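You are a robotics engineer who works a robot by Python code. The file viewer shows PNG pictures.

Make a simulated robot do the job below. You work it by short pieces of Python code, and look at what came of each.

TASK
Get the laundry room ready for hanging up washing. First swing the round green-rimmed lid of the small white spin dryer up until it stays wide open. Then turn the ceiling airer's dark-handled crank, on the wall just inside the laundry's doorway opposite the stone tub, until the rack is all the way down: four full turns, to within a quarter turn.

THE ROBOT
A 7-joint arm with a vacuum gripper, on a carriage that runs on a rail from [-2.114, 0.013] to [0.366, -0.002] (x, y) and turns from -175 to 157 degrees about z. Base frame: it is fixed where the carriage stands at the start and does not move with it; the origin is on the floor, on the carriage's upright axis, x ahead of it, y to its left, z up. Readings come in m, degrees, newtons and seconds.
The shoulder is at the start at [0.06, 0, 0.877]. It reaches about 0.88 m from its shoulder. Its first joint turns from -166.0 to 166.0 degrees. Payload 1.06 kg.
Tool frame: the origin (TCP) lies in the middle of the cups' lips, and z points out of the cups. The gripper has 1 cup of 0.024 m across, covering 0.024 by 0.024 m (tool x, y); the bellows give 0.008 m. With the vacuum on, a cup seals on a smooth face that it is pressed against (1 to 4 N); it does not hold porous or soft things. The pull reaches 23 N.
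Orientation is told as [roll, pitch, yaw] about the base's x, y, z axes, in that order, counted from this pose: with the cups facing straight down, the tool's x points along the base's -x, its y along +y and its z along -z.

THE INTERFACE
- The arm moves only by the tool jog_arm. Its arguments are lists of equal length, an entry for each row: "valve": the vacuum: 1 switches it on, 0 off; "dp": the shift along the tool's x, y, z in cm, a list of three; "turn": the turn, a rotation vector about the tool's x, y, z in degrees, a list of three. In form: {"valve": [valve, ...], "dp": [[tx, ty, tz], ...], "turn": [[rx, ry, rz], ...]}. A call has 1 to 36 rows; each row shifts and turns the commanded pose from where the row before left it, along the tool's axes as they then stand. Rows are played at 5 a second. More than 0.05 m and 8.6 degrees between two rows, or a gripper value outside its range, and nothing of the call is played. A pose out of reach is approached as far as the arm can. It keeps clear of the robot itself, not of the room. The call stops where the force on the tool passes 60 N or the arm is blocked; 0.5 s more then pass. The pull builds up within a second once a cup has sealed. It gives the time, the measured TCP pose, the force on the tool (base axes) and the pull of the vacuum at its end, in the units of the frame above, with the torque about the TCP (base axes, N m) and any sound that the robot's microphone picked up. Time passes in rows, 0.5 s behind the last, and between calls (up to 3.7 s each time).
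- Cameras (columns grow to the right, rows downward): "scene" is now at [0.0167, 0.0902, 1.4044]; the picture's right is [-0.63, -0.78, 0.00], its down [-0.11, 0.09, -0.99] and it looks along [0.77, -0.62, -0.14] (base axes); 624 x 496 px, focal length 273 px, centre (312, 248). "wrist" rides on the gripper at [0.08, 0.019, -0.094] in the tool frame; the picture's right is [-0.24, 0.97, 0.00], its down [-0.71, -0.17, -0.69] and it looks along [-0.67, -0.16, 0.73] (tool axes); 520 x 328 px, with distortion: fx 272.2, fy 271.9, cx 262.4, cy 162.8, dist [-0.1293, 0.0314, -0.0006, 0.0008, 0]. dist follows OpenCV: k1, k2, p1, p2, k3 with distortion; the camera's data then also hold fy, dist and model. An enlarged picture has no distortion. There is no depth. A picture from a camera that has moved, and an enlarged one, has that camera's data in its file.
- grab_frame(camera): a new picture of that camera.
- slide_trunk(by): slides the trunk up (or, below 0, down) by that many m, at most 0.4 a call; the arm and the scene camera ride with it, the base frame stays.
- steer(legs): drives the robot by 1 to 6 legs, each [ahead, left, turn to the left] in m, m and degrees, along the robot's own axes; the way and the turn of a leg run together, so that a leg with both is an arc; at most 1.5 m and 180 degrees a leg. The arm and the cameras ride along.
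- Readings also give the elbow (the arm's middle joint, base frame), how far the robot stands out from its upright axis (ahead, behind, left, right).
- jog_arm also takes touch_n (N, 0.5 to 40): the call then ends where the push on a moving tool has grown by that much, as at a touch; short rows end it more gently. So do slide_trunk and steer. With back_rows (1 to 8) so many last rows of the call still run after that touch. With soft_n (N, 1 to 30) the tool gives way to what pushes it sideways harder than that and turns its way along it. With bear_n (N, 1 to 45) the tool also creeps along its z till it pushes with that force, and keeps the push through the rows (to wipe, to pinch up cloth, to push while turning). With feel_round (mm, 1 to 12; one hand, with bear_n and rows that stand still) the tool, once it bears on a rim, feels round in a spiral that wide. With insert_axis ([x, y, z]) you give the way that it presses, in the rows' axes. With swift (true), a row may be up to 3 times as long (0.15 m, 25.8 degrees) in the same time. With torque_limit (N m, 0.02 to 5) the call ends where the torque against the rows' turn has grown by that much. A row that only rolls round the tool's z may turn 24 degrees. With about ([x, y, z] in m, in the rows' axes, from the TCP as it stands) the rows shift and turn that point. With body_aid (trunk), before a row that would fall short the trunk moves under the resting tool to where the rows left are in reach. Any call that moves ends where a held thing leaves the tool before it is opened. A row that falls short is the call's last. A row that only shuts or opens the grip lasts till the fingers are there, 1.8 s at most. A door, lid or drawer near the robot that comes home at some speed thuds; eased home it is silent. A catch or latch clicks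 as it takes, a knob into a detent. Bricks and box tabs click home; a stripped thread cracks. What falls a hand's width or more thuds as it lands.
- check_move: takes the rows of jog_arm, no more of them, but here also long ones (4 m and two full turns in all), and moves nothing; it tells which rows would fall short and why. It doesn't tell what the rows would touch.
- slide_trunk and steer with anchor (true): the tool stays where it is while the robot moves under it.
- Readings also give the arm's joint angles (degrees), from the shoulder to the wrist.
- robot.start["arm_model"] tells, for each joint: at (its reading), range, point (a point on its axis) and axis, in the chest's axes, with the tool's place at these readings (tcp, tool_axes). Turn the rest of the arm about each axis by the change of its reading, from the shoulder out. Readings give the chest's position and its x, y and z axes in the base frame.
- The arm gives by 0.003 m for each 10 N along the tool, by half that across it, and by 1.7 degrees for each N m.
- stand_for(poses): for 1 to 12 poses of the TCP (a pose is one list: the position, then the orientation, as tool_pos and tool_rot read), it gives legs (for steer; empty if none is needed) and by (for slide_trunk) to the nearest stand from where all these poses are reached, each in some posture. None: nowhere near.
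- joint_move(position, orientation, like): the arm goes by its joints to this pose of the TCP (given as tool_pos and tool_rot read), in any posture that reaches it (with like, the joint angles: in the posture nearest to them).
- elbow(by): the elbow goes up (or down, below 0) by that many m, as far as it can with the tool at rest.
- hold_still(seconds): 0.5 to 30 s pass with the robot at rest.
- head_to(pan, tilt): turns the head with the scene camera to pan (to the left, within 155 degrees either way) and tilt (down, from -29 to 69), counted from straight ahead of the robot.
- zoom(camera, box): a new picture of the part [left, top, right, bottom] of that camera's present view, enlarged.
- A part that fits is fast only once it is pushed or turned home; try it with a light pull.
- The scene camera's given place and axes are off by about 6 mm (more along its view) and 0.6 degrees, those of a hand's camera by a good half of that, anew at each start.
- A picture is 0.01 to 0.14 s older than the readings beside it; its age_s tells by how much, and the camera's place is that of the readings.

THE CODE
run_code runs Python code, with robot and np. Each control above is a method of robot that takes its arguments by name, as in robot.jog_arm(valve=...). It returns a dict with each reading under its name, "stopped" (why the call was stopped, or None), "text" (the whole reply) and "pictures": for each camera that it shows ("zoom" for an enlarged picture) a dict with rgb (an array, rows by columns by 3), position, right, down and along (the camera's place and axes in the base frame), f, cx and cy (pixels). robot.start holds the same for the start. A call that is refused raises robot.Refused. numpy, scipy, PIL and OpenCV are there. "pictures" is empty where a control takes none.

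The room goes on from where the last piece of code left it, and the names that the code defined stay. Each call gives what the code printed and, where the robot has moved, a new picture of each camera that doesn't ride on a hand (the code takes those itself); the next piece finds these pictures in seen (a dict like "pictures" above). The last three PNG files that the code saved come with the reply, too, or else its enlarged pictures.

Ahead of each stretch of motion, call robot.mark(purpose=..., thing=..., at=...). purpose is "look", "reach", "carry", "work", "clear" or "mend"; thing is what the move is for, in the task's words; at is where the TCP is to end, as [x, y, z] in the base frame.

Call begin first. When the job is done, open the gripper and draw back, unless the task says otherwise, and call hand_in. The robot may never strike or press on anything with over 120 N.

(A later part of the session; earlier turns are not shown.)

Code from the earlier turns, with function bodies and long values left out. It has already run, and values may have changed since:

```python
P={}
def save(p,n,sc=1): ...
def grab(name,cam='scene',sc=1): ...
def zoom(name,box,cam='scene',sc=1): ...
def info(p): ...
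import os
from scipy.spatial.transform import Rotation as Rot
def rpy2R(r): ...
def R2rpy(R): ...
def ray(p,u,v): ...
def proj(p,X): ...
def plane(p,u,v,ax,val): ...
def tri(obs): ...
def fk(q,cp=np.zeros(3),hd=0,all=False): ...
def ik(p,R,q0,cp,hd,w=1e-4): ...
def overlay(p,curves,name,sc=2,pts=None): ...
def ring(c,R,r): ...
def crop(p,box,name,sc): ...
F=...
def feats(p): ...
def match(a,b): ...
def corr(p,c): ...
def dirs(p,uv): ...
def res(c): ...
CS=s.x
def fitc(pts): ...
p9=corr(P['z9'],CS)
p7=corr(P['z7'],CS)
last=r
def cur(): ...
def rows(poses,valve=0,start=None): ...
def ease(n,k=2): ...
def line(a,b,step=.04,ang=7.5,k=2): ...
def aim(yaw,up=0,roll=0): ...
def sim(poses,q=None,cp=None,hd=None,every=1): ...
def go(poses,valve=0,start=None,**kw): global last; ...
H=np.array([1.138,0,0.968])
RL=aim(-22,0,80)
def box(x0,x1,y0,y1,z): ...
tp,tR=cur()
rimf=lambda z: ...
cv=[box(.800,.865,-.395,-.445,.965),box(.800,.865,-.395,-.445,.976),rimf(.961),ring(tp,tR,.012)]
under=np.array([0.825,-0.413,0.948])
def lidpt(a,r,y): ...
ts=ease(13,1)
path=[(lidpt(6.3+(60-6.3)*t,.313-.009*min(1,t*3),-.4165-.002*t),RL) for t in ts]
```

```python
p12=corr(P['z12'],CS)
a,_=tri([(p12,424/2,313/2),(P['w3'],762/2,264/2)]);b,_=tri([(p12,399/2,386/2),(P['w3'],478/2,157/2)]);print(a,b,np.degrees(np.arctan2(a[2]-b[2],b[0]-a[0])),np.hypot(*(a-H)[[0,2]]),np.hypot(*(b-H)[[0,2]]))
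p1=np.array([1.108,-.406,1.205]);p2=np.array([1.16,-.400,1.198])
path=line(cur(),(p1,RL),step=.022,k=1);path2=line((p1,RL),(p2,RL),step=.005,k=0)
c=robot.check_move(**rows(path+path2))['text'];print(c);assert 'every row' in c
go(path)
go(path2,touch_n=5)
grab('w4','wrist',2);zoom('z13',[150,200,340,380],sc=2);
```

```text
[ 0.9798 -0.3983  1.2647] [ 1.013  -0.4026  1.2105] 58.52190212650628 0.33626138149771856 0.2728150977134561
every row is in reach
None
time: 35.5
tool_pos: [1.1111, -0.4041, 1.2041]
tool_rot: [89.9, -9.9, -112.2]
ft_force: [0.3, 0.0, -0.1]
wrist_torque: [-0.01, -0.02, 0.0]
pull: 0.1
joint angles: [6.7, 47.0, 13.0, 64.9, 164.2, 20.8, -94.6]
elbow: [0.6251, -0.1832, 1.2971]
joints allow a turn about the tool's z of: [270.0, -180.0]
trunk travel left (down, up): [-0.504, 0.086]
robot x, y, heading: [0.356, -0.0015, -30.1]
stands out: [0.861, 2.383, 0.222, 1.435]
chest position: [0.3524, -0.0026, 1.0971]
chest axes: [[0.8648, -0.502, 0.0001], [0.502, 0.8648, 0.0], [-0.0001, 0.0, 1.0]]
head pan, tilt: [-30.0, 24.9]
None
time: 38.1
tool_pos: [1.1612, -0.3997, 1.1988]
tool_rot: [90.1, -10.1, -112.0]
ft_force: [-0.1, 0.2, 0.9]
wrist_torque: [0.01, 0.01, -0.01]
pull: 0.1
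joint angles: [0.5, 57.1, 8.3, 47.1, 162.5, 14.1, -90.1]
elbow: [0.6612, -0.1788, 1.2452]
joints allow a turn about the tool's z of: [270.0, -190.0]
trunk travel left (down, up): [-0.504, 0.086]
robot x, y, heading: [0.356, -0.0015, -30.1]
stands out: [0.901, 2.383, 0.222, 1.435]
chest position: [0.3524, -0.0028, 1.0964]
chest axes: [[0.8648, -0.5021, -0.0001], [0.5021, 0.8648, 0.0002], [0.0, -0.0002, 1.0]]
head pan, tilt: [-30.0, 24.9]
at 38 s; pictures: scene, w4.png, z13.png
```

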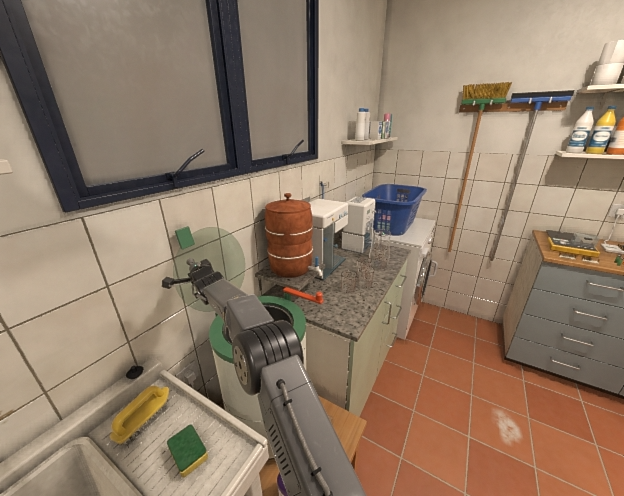

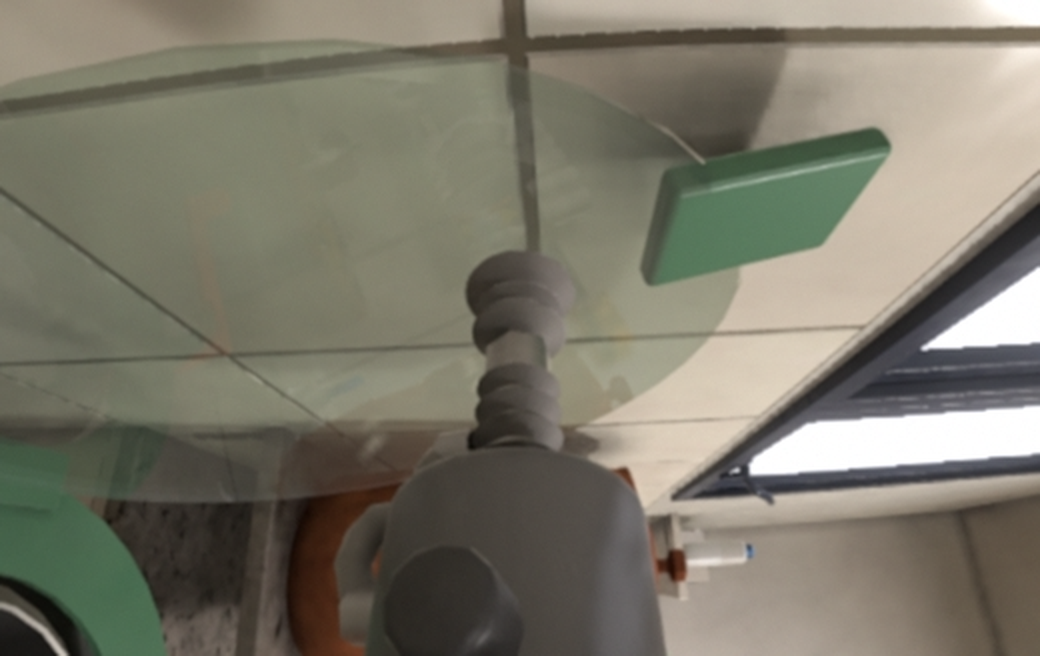

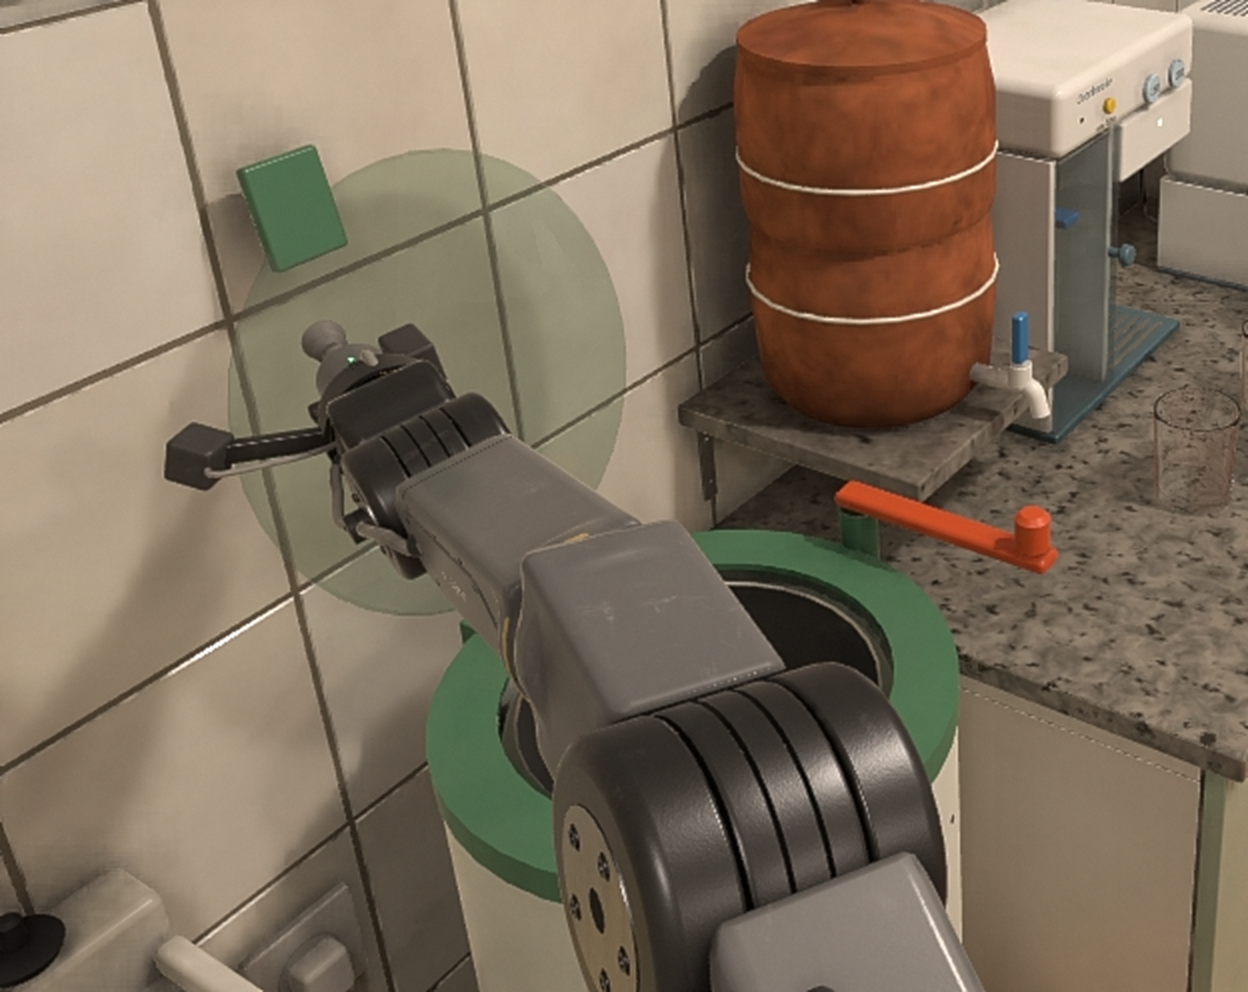

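```python
p13=corr(P['z13'],CS)
for n,(s_,w_) in dict(TL=((245,173),(888,150)),BL=((278,270),(678,194)),TR=((316,148),(822,245)),BR=((347,243),(653,284))).items():
    a,e=tri([(p13,s_[0]/2,s_[1]/2),(P['w4'],w_[0]/2,w_[1]/2)]);print(n,a,e,np.degrees(np.arctan2(a[2]-H[2],H[0]-a[0])))
# crank estimate from the earlier views
p2_,p3_=corr(P['z2'],CS),corr(P['z3'],CS)
for n,(a,b) in dict(end=((302,455),(334,406)),cord=((266,62),(283,70)),arrow=((338,95),(333,103)),armTL=((256,232),(288,212)),armTR=((301,224),(317,211))).items():
    print(n,*tri([(p2_,*a),(p3_,*b)]),plane(p3_,*b,0,-1.15))
print('jamb',plane(corr(P['s1'],CS),330,464,2,0),plane(corr(P['s1'],CS),343,459,2,0))
p6=corr(P['s6'],CS)
c=plane(p6,278,152,0,-1.27);print('cord top',c,'corner',plane(p6,387,187,0,-1.27),'door',plane(p6,227,216,0,-1.27))
print(plane(p6,335,20,2,c[2]),plane(p6,343,20,2,c[2]-.15))
crop(P['s6'],(280,0,400,70),'c6',8)
```

```text
TL [ 1.2008 -0.3989  1.2986] [0.0011 0.0011] 100.7495998458298
BL [ 1.1896 -0.3996  1.2396] [0.0001 0.0001] 100.76172306301396
TR [ 1.2001 -0.4455  1.2993] [0.0016 0.0016] 100.62123489533036
BR [ 1.1888 -0.4461  1.2396] [0.001 0.001] 100.58770659906023
end [-1.0873  0.4629  1.0918] [0.0004 0.0004] [-1.15    0.481   1.0694]
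cord [-1.1899  0.459   1.2798] [0.0001 0.0001] [-1.15    0.4487  1.2853]
arrow [-1.1799  0.4897  1.2574] [0. 0.] [-1.15    0.481   1.2623]
armTL [-1.151   0.4519  1.1953] [0.0002 0.0002] [-1.15    0.4516  1.1957]
armTR [-1.1511  0.4706  1.1945] [0.0002 0.0002] [-1.15    0.4703  1.1945]
jamb [-1.2359 -1.355   0.    ] [-1.3354 -1.3384  0.    ]
cord top [-1.27    0.4782  2.7848] corner [-1.27    1.3075  2.8131] door [-1.27    0.254   2.2392]
[-0.5416  0.4732  2.7848] [-0.4815  0.4653  2.6348]
at 38 s; pictures: c6.png
```

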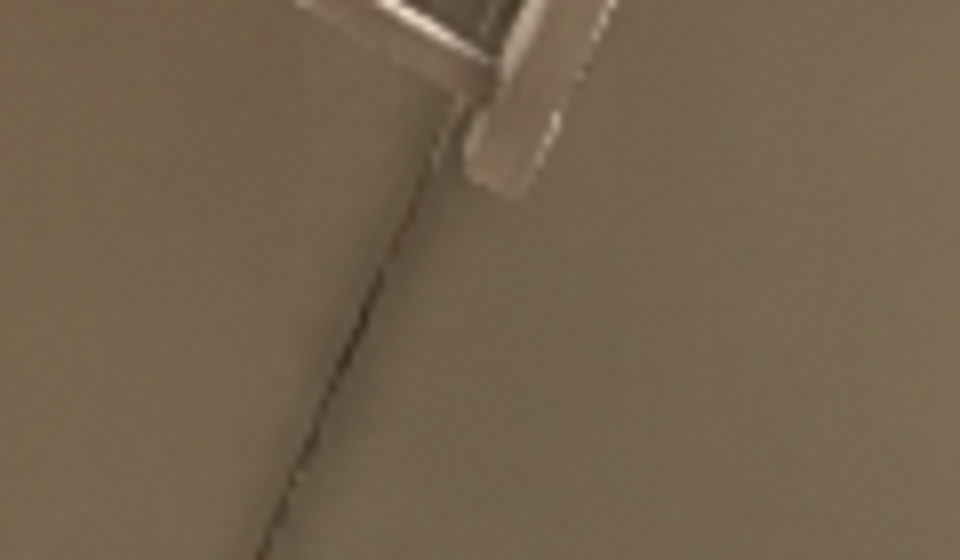

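```python
hub=np.array([-1.12,0.461,1.19])
def circ(a,R=.10,x=None,c=None):
    c=hub if c is None else c;a=np.radians(a)   # a: clockwise (seen from the room) from straight down
    return np.array([c[0] if x is None else x,c[1]-R*np.sin(a),c[2]-R*np.cos(a)])
def rel(p,R,frm,to):
    A=Rot.from_euler('z',frm[2],degrees=True).as_matrix();B=Rot.from_euler('z',to[2],degrees=True).as_matrix()
    return B@A.T@(np.array(p)-[frm[0],frm[1],0])+[to[0],to[1],0],B@A.T@R
now=last['robot x, y, heading']
for X,h,roll in [(-.55,150,80),(-.62,150,80),(-.68,150,80),(-.62,150,40)]:
    RC=aim(180,0,roll);st=(X,.004,h)
    preC=rel([-.98,.485,1.13],RC,st,now)
    path=line(cur(),preC)+[rel(circ(a),RC,st,now) for a in np.arange(-20,350,30)]
    q=np.array(last['joint angles']);Q=[];E=[]
    for p,R in path:
        q,e,ea=ik(p,R,q,last['chest position'],now[2]);Q.append(q);E.append(e)
    Q=np.array(Q);print(X,h,roll,preC[0],max(E));print(Q[-14].round(),Q[-13:].min(0).round(),Q[-13:].max(0).round())
    print(robot.check_move(**rows(path))['text'])
```

```text
-0.55 150 80 [ 0.7852 -0.4832  1.13  ] 9.1675277011221e-07
[ 45.  34.   9. 102. 103.  71. -59.] [ 30.  22.  10.  60.  94.  49. -70.] [ 35.  52.  18. 106. 121.  58. -29.]
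every row is in reach
-0.62 150 80 [ 0.7152 -0.4831  1.13  ] 6.499224462233787e-07
[ 50.  31.   5. 107.  99.  79. -59.] [ 35.  15.   8.  72.  96.  58. -70.] [ 40.  46.  14. 116. 118.  66. -33.]
every row is in reach
-0.68 150 80 [ 0.6552 -0.483   1.13  ] 5.169316106873223e-07
[ 54.  30.   1. 109.  95.  85. -59.] [ 39.   9.   6.  80.  97.  65. -70.] [ 44.  42.  11. 123. 113.  72. -35.]
every row is in reach
-0.62 150 40 [ 0.7152 -0.4831  1.13  ] 6.369697790822905e-07
[ 40.  31.  -7. 107. 103.  83. -98.] [  25.   14.   -2.   72.  101.   60. -108.] [ 33.  45.   3. 116. 119.  70. -73.]
every row is in reach
at 38 s; pictures: scene
```

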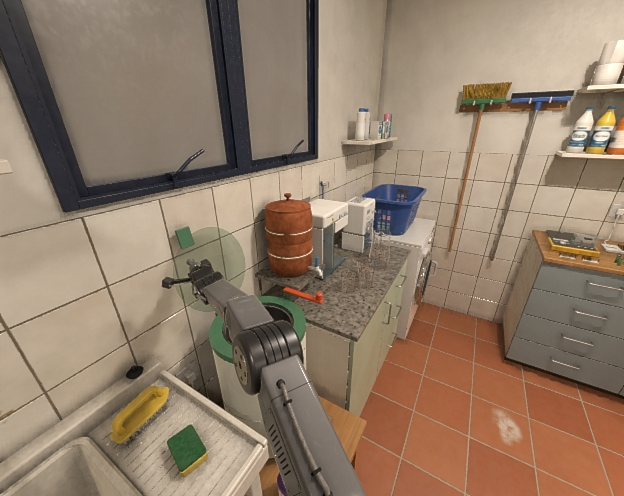

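```python
RC=aim(180,0,80);st=(-.64,.004,150)
preC=rel([-.97,.495,1.12],RC,st,now);print(preC[0])
robot.mark(purpose='clear',thing='spin dryer lid',at=preC[0].tolist())
go(line(cur(),preC,step=.045))
zoom('z14',[150,200,340,380],sc=2);
```

```text
[ 0.6851 -0.4931  1.12  ]
None
time: 41.2
tool_pos: [0.6834, -0.496, 1.1175]
tool_rot: [90.2, -10.1, -89.9]
ft_force: [-0.1, 0.7, -0.8]
wrist_torque: [-0.02, -0.02, -0.03]
pull: 0.0
joint angles: [53.5, 33.3, 4.5, 105.3, 96.0, 81.6, -59.2]
elbow: [0.4319, -0.2432, 1.3559]
joints allow a turn about the tool's z of: [230.0, -110.0]
trunk travel left (down, up): [-0.504, 0.086]
robot x, y, heading: [0.3561, -0.0015, -30.1]
stands out: [0.542, 2.383, 0.222, 1.435]
chest position: [0.3524, -0.0027, 1.0964]
chest axes: [[0.8648, -0.5021, -0.0001], [0.5021, 0.8648, 0.0001], [0.0, -0.0001, 1.0]]
head pan, tilt: [-30.0, 24.9]
at 41 s; pictures: scene, z14.png
```

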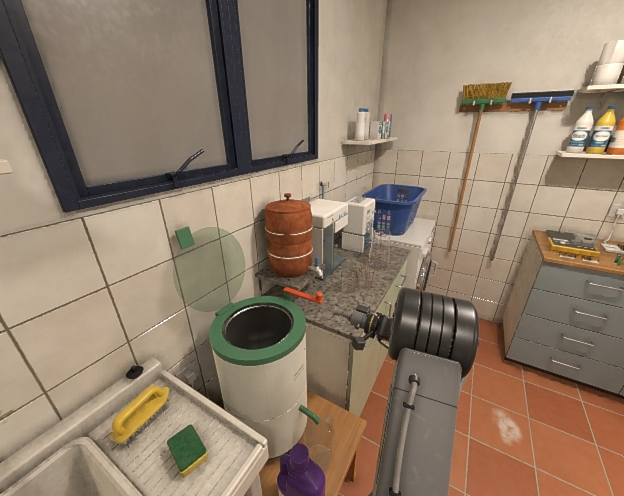

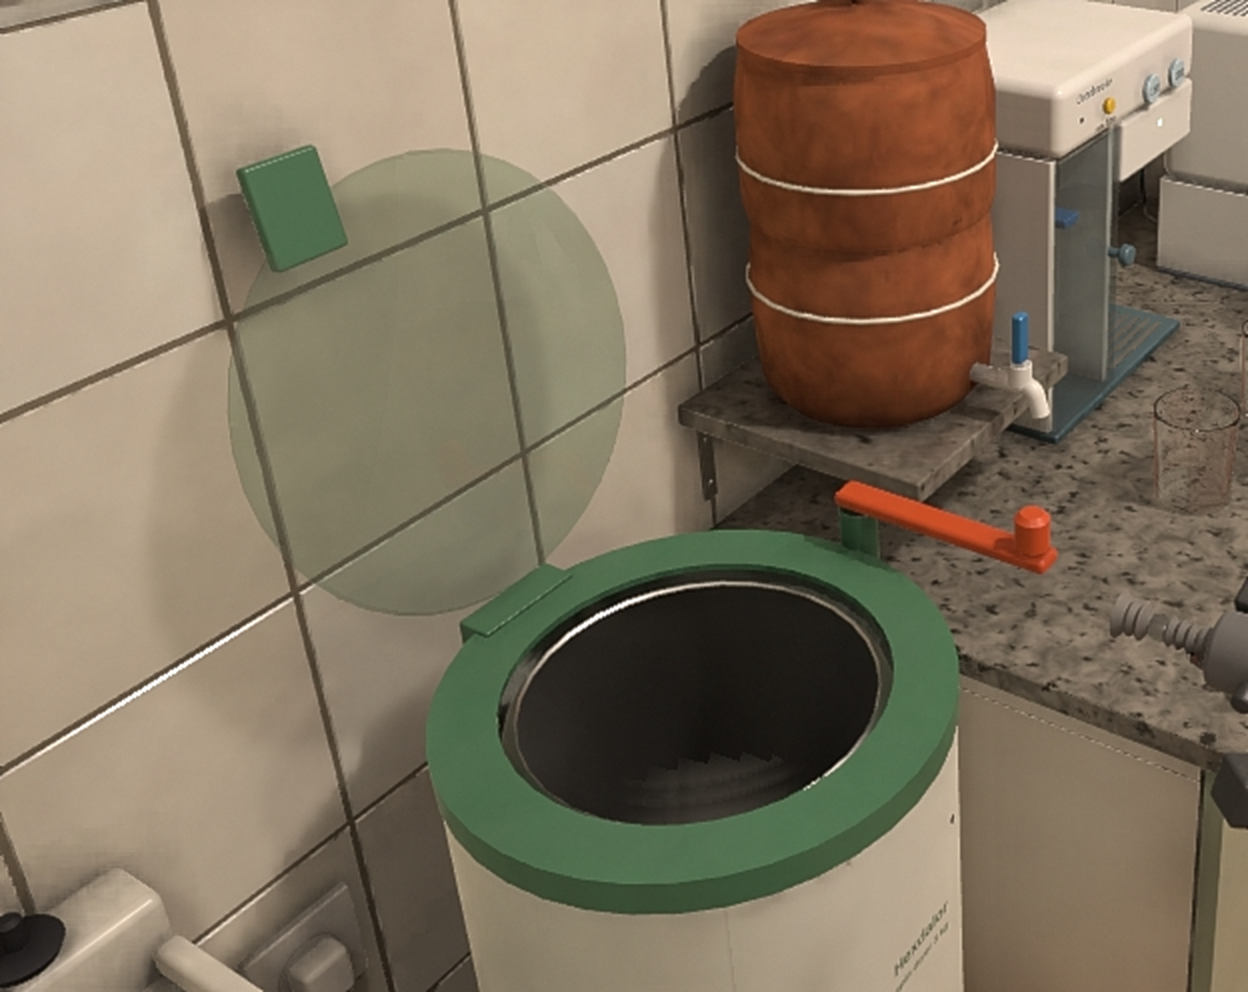

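```python
robot.mark(purpose='reach',thing='airer crank',at=[-.97,.495,1.12])
d=Rot.from_euler('z',-now[2],degrees=True).apply([st[0]-now[0],st[1]-now[1],0])
last=robot.steer(legs=[[float(d[0]),float(d[1]),0]]);print(last['stopped'],last['robot x, y, heading'])
x,_,h=last['robot x, y, heading']
assert last['stopped'] is None and abs(x-st[0])<.04
last=robot.steer(legs=[[0,0,min(180,149.5-h)]]);print(last['stopped'],last['text'])
grab('w5','wrist',2.4);
```

```text
None [-0.6478, 0.0063, -30.0]
None time: 53.8
tool_pos: [-0.9785, 0.4984, 1.1175]
tool_rot: [90.1, -10.0, 89.8]
ft_force: [-0.6, 0.4, -0.2]
wrist_torque: [0.02, 0.01, 0.01]
pull: 0.1
joint angles: [53.5, 33.2, 4.5, 105.3, 96.1, 81.5, -59.2]
elbow: [-0.7266, 0.2464, 1.3535]
trunk travel left (down, up): [-0.504, 0.086]
robot x, y, heading: [-0.6513, 0.0029, 149.6]
stands out: [1.512, 1.123, 0.942, 0.718]
chest position: [-0.6492, 0.0038, 1.0959]
chest axes: [[-0.8632, 0.5049, 0.0], [-0.5049, -0.8632, 0.0], [0.0, 0.0, 1.0]]
head pan, tilt: [-30.0, 24.9]
at 54 s; pictures: scene, w5.png
```

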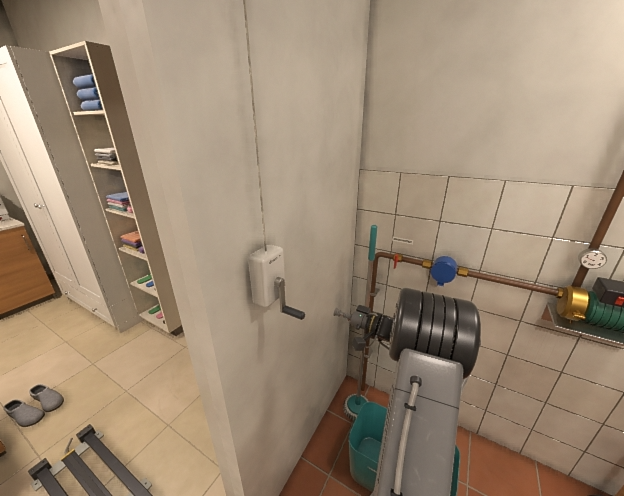

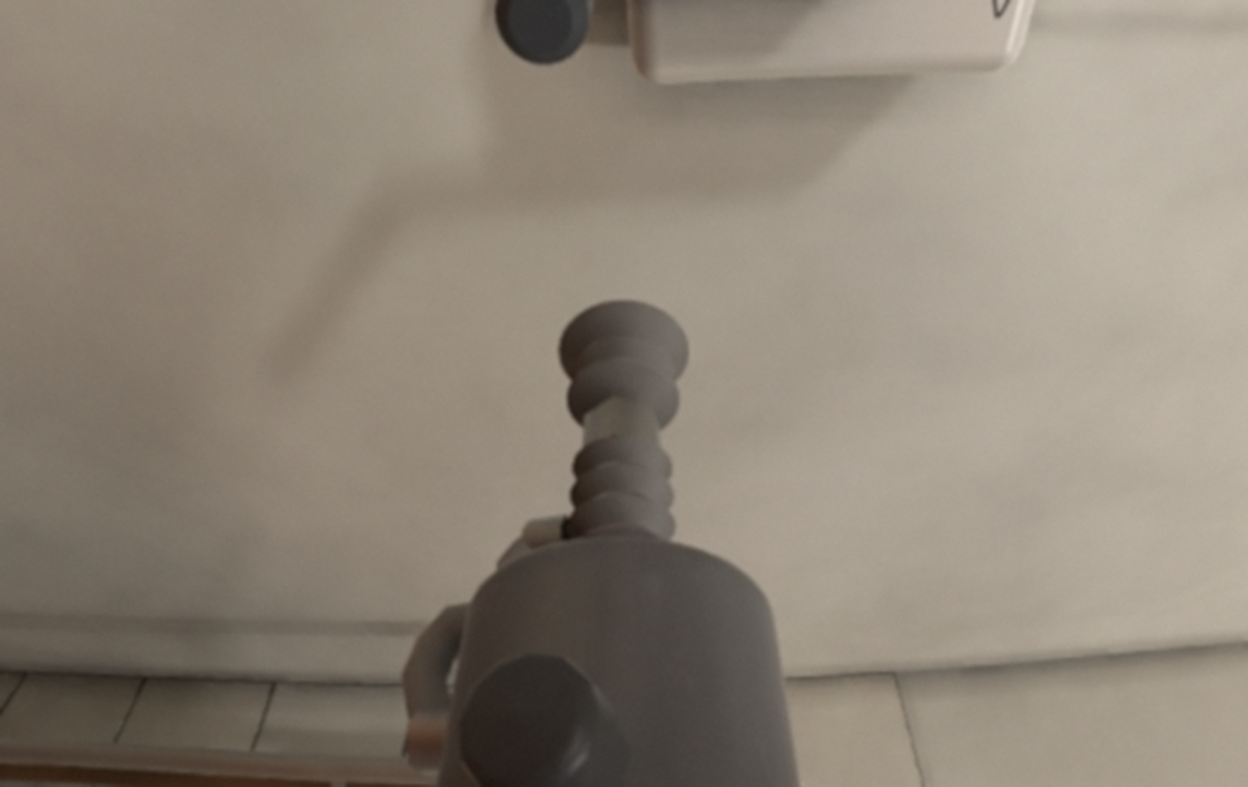

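```python
grab('s15');os.remove('s15.png')
zoom('z15',[232,240,336,326],sc=2)
zoom('z15b',[272,270,376,353]);os.remove('z15b.png')
crop(P['z3'],(220,180,400,440),'c3',4)
tp,tR=cur();overlay(corr(P['z15b'],CS),[ring(tp,tR,.012)],'o',2)
```

```text
at 54 s; pictures: z15.png, c3.png, o.png
```

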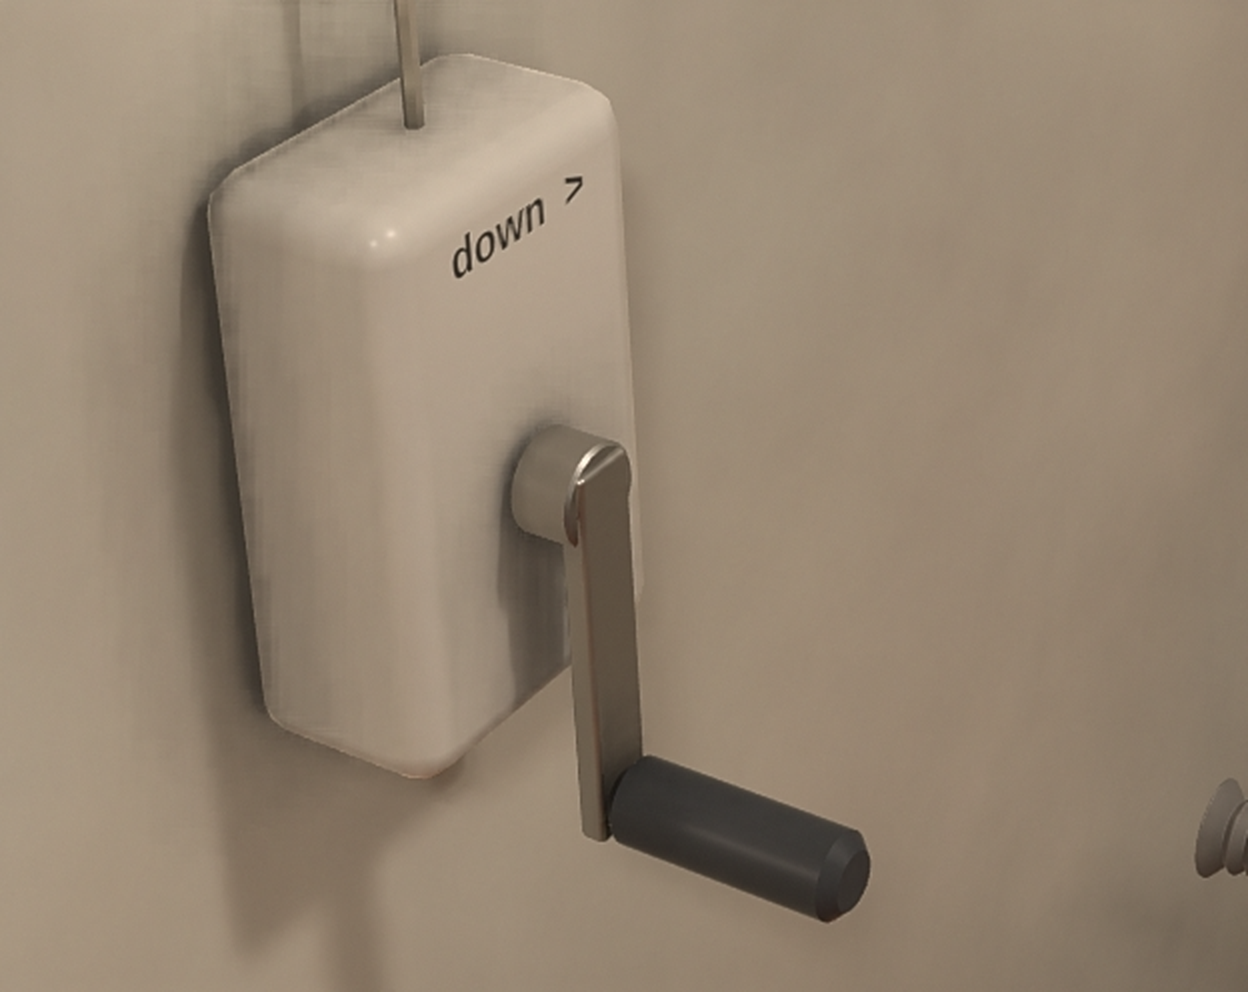

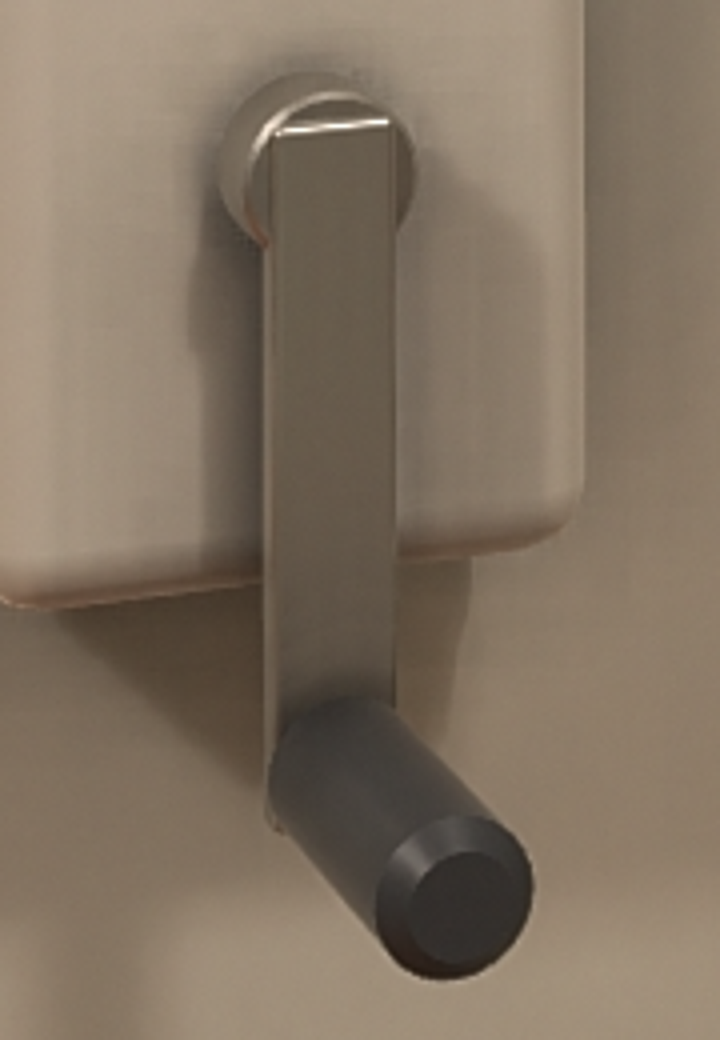

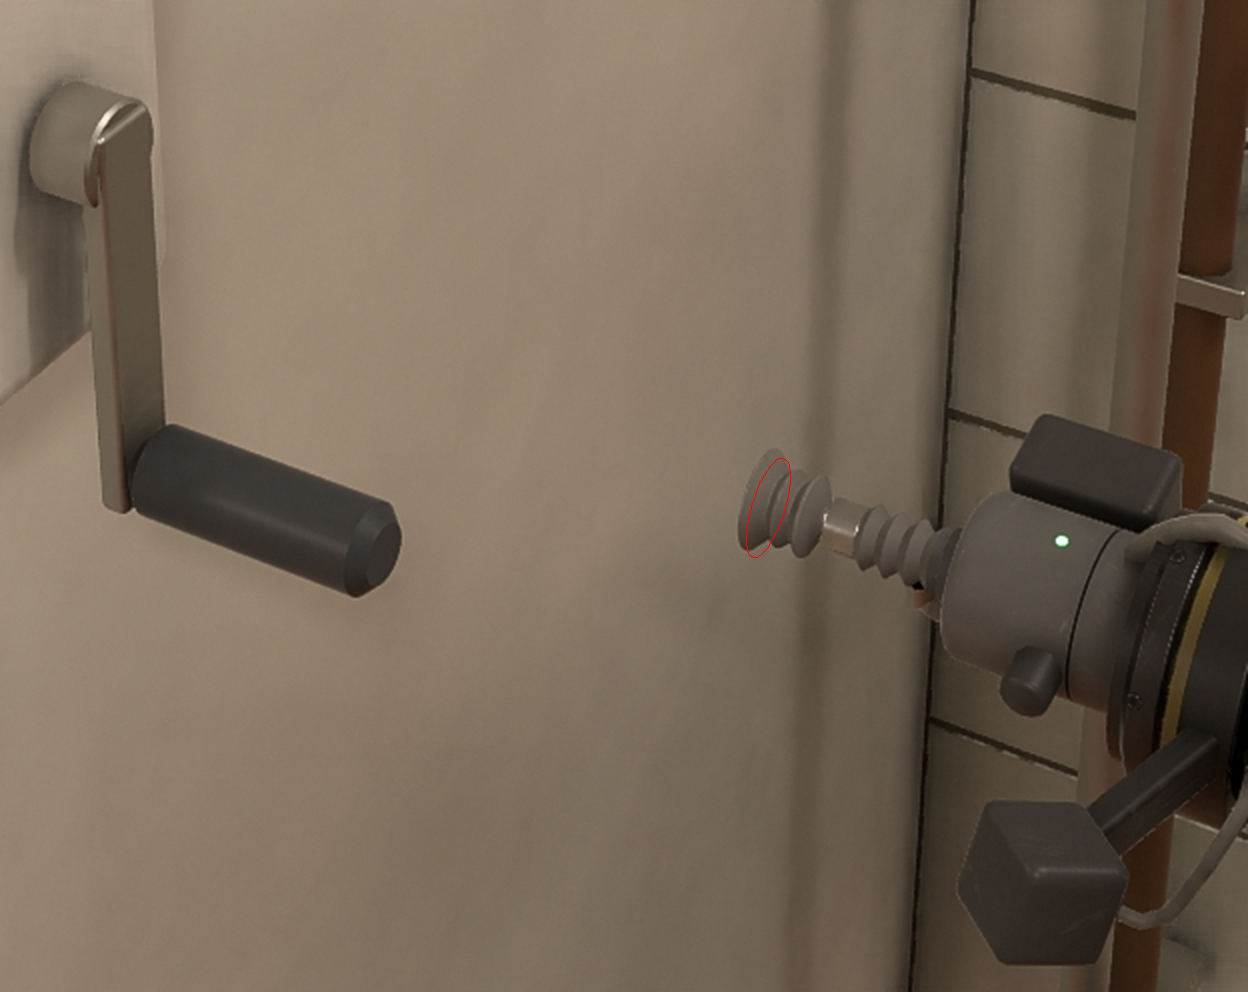

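```python
p15=corr(P['z15'],CS)
G=dict(end=((302,455),(220+465/4,180+908/4),(853,878)),cord=((266,62),(283,70),(414,126)),arrow=((338,95),(333,103),(583,181)),armTL=((256,232),(220+278/4,180+133/4),(581,483)),armTR=((301,224),(220+389/4,180+122/4),(622,450)))
for n,(a,b,c) in G.items(): print(n,*tri([(p2_,*a),(p3_,*b),(p15,c[0]/2,c[1]/2)]))
print('end w',*tri([(p15,853/2,878/2),(P['w5'],540/2.4,20/2.4)]))
print('hubface',plane(p3_,220+330/4,180+177/4,0,-1.158),'base',plane(p3_,220+338/4,180+775/4,0,-1.15),plane(p15,632/2,798/2,1,.461))
print('flat',np.linalg.norm(plane(p3_,220+410/4,180+908/4,0,-1.085)-plane(p3_,220+520/4,180+908/4,0,-1.085)))
robot.mark(purpose='look',thing='airer rack',at=list(last['tool_pos']))
last=robot.head_to(pan=-150,tilt=-29);info(grab('s16',sc=2))
```

```text
end [-1.0606  0.4565  1.101 ] [0.0005 0.0008 0.0004]
cord [-1.1819  0.457   1.2809] [0.0002 0.0001 0.0002]
arrow [-1.1509  0.4819  1.2623] [0.0005 0.0006 0.0002]
armTL [-1.1308  0.4476  1.1996] [0.0002 0.0003 0.0003]
armTR [-1.1314  0.4657  1.1993] [0.0002 0.0004 0.0003]
end w [-1.0602  0.4556  1.1015] [0.0007 0.0007]
hubface [-1.158   0.4631  1.1852] base [-1.15    0.4619  1.0925] [-1.1311  0.461   1.0966]
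flat 0.01707551918974894
{'position': array([-0.6026, -0.1578,  1.6809]), 'right': array([-0.0072, -1.    ,  0.    ]), 'down': array([ 0.4804, -0.0034, -0.877 ]), 'along': array([ 0.877 , -0.0063,  0.4804]), 'f': 272.6, 'cx': 312.0, 'cy': 248.0, 'age_s': 0.103}
at 56 s; pictures: scene, s16.png
```

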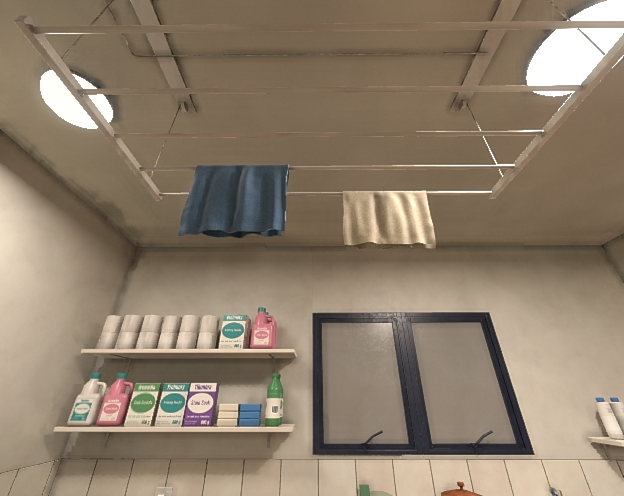

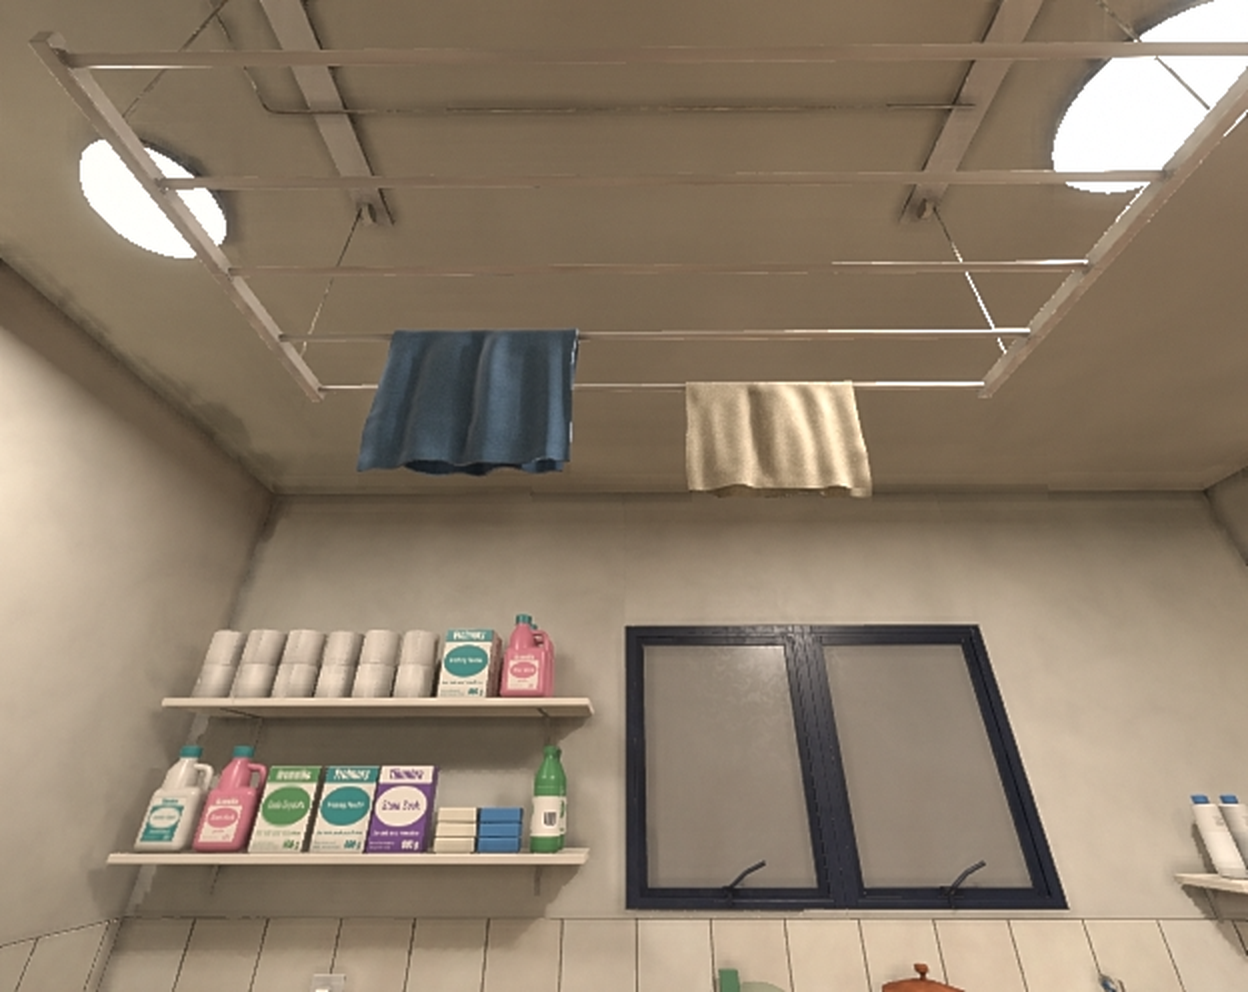

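```python
p16=corr(P['s16'],CS)
rk,e=tri([(p6,342,22),(p16,20,21)]);print('rack corner',rk,e,plane(p16,158,200,2,rk[2]),plane(p16,492,198,2,rk[2]))
print('hubface',plane(p3_,220+330/4,180+177/4,0,-1.138),'base',plane(p3_,220+338/4,180+775/4,0,-1.129))
hub=np.array([-1.095,0.4565,1.191]);RR=0.09
startC=circ(-22,RR);print(startC)
tp,tR=cur()
def bez(p0,p1,p2,ts): return [(1-t)**2*p0+2*t*(1-t)*p1+t*t*p2 for t in ts]
app=[(p,RC) for p in bez(tp,np.array([-1.015,startC[1],startC[2]]),startC,ease(7,1))]
turn1=[(circ(a,RR),RC) for a in np.arange(-10,346,15)]
print(robot.check_move(**rows(app+turn1))['text'])
overlay(corr(P['z15b'],CS),[[p for p,_ in app],[p for p,_ in turn1],ring(startC,RC,.012)],'o',2)
```

```text
rack corner [-0.3786  0.3804  2.2914] [0.0003 0.0003] [0.1367 0.3822 2.2914] [ 0.1276 -0.7769  2.2914]
hubface [-1.138   0.4577  1.1899] base [-1.129   0.4562  1.0995]
[-1.095   0.4902  1.1076]
every row is in reach
at 56 s; pictures: scene, o.png
```

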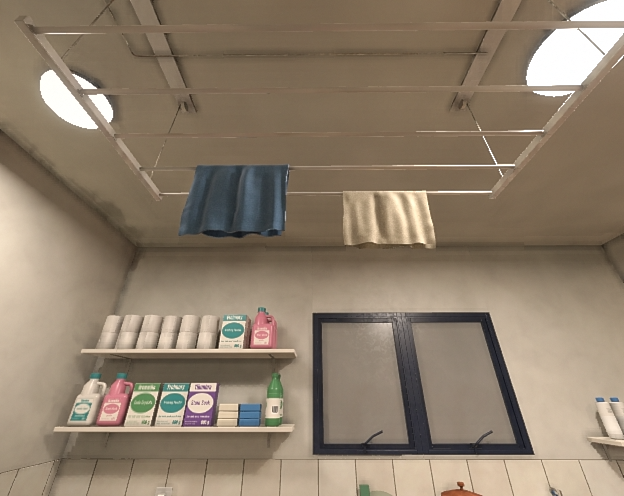

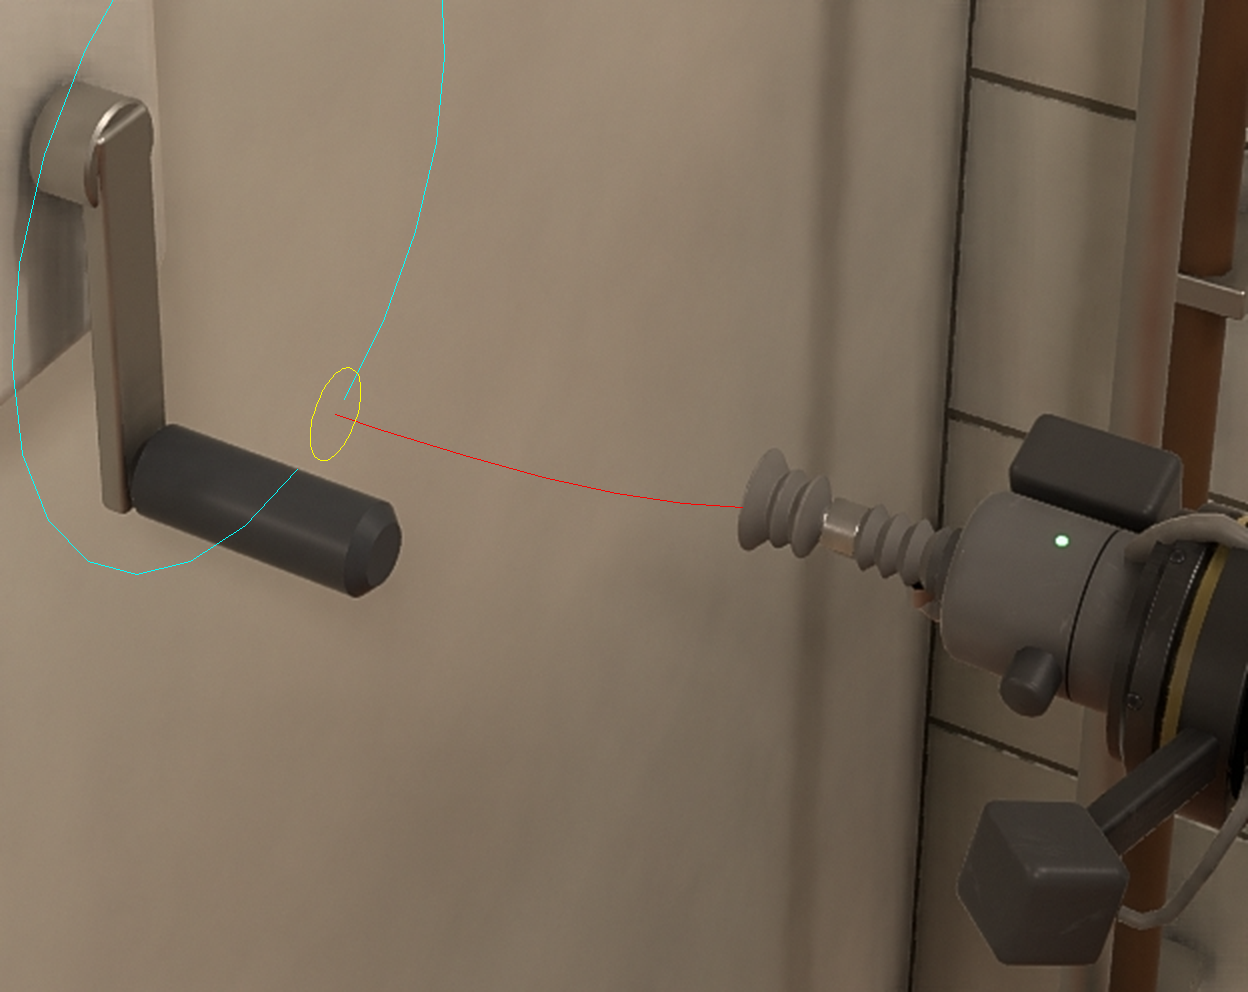

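```python
robot.mark(purpose='reach',thing='airer crank handle',at=startC.tolist())
go(app)
grab('w6','wrist',2)
def ang(p): return np.degrees(np.arctan2(-(p[1]-hub[1]),-(p[2]-hub[2]))),np.hypot(p[1]-hub[1],p[2]-hub[2])
assert np.linalg.norm(last['ft_force'])<4
robot.mark(purpose='work',thing='airer crank',at=circ(-15,RR).tolist())
go([(circ(a,RR),RC) for a in (-15,-8,-1,6,13)],touch_n=20)
print(ang(cur()[0]));grab('w7','wrist',2);
```

```text
None
time: 57.9
tool_pos: [-1.0965, 0.49, 1.1093]
tool_rot: [90.1, -10.0, 89.8]
ft_force: [0.5, 0.5, -0.1]
wrist_torque: [0.01, 0.0, -0.01]
pull: 0.0
joint angles: [43.8, 37.8, 9.7, 99.5, 104.2, 69.8, -60.7]
elbow: [-0.77, 0.2577, 1.3364]
joints allow a turn about the tool's z of: [230.0, -110.0]
trunk travel left (down, up): [-0.504, 0.086]
robot x, y, heading: [-0.6513, 0.0029, 149.5]
stands out: [1.511, 1.122, 0.942, 0.718]
chest position: [-0.6491, 0.0038, 1.0959]
chest axes: [[-0.8629, 0.5053, 0.0001], [-0.5053, -0.8629, 0.0], [0.0001, 0.0, 1.0]]
head pan, tilt: [-150.1, -28.7]
None
time: 60.5
tool_pos: [-1.0942, 0.44, 1.103]
tool_rot: [90.1, -9.9, 90.0]
ft_force: [0.3, 9.7, 2.5]
wrist_torque: [-0.07, -0.04, 0.0]
pull: 0.0
joint angles: [43.2, 32.8, 11.1, 110.3, 107.9, 70.3, -67.2]
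elbow: [-0.7661, 0.237, 1.3539]
joints allow a turn about the tool's z of: [240.0, -110.0]
trunk travel left (down, up): [-0.504, 0.086]
robot x, y, heading: [-0.6513, 0.0029, 149.5]
stands out: [1.511, 1.122, 0.942, 0.718]
chest position: [-0.6495, 0.0044, 1.0974]
chest axes: [[-0.8629, 0.5053, -0.0003], [-0.5053, -0.8629, 0.0007], [0.0001, 0.0007, 1.0]]
head pan, tilt: [-150.1, -28.7]
(np.float64(10.619655276155134), np.float64(0.08953351327854847))
at 61 s; pictures: scene, w6.png, w7.png
```

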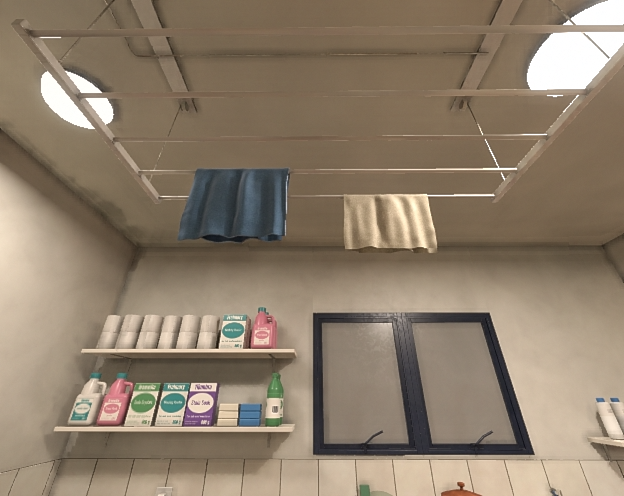

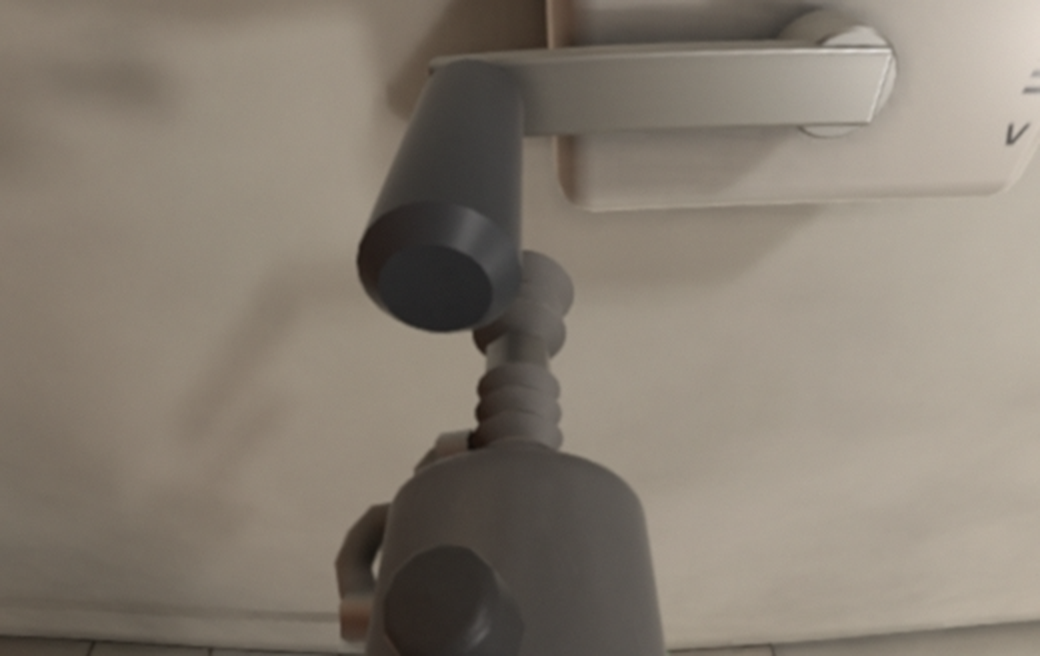

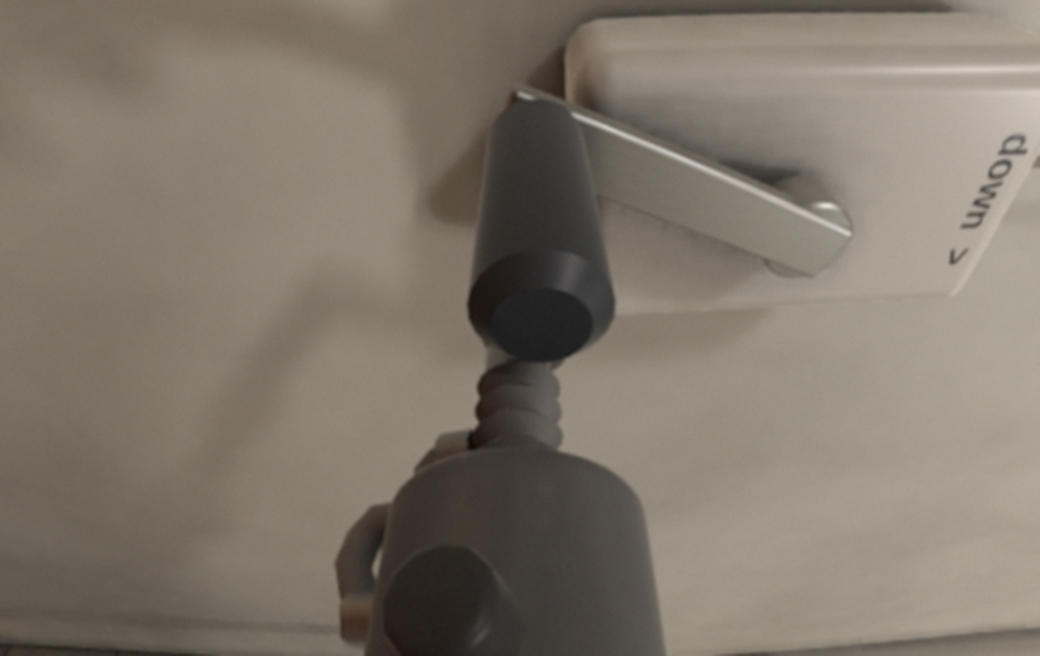

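```python
RW=0.096
a0=13;ts=ease(27,1)
path=[(circ(a0+360*t,RR+(RW-RR)*min(1,t*8)),RC) for t in ts]
go(path,start=(circ(a0,RR),RC))
print(ang(cur()[0]),cur()[0]-path[-1][0]);grab('w8','wrist',2);
```

```text
None
time: 66.4
tool_pos: [-1.0935, 0.4399, 1.0967]
tool_rot: [90.1, -9.8, 90.0]
ft_force: [0.3, 10.9, 3.1]
wrist_torque: [-0.11, -0.03, 0.03]
pull: 0.0
joint angles: [44.3, 33.8, 12.4, 110.4, 107.7, 69.9, -68.2]
elbow: [-0.7691, 0.2375, 1.3515]
joints allow a turn about the tool's z of: [240.0, -100.0]
trunk travel left (down, up): [-0.504, 0.086]
robot x, y, heading: [-0.6513, 0.0029, 149.5]
stands out: [1.511, 1.122, 0.943, 0.718]
chest position: [-0.6495, 0.0046, 1.0974]
chest axes: [[-0.8629, 0.5054, -0.0003], [-0.5054, -0.8629, 0.0008], [0.0002, 0.0009, 1.0]]
head pan, tilt: [-150.1, -28.7]
(np.float64(9.983715149459112), np.float64(0.09574993472582637)) [ 0.0015  0.005  -0.0008]
at 66 s; pictures: scene, w8.png
```

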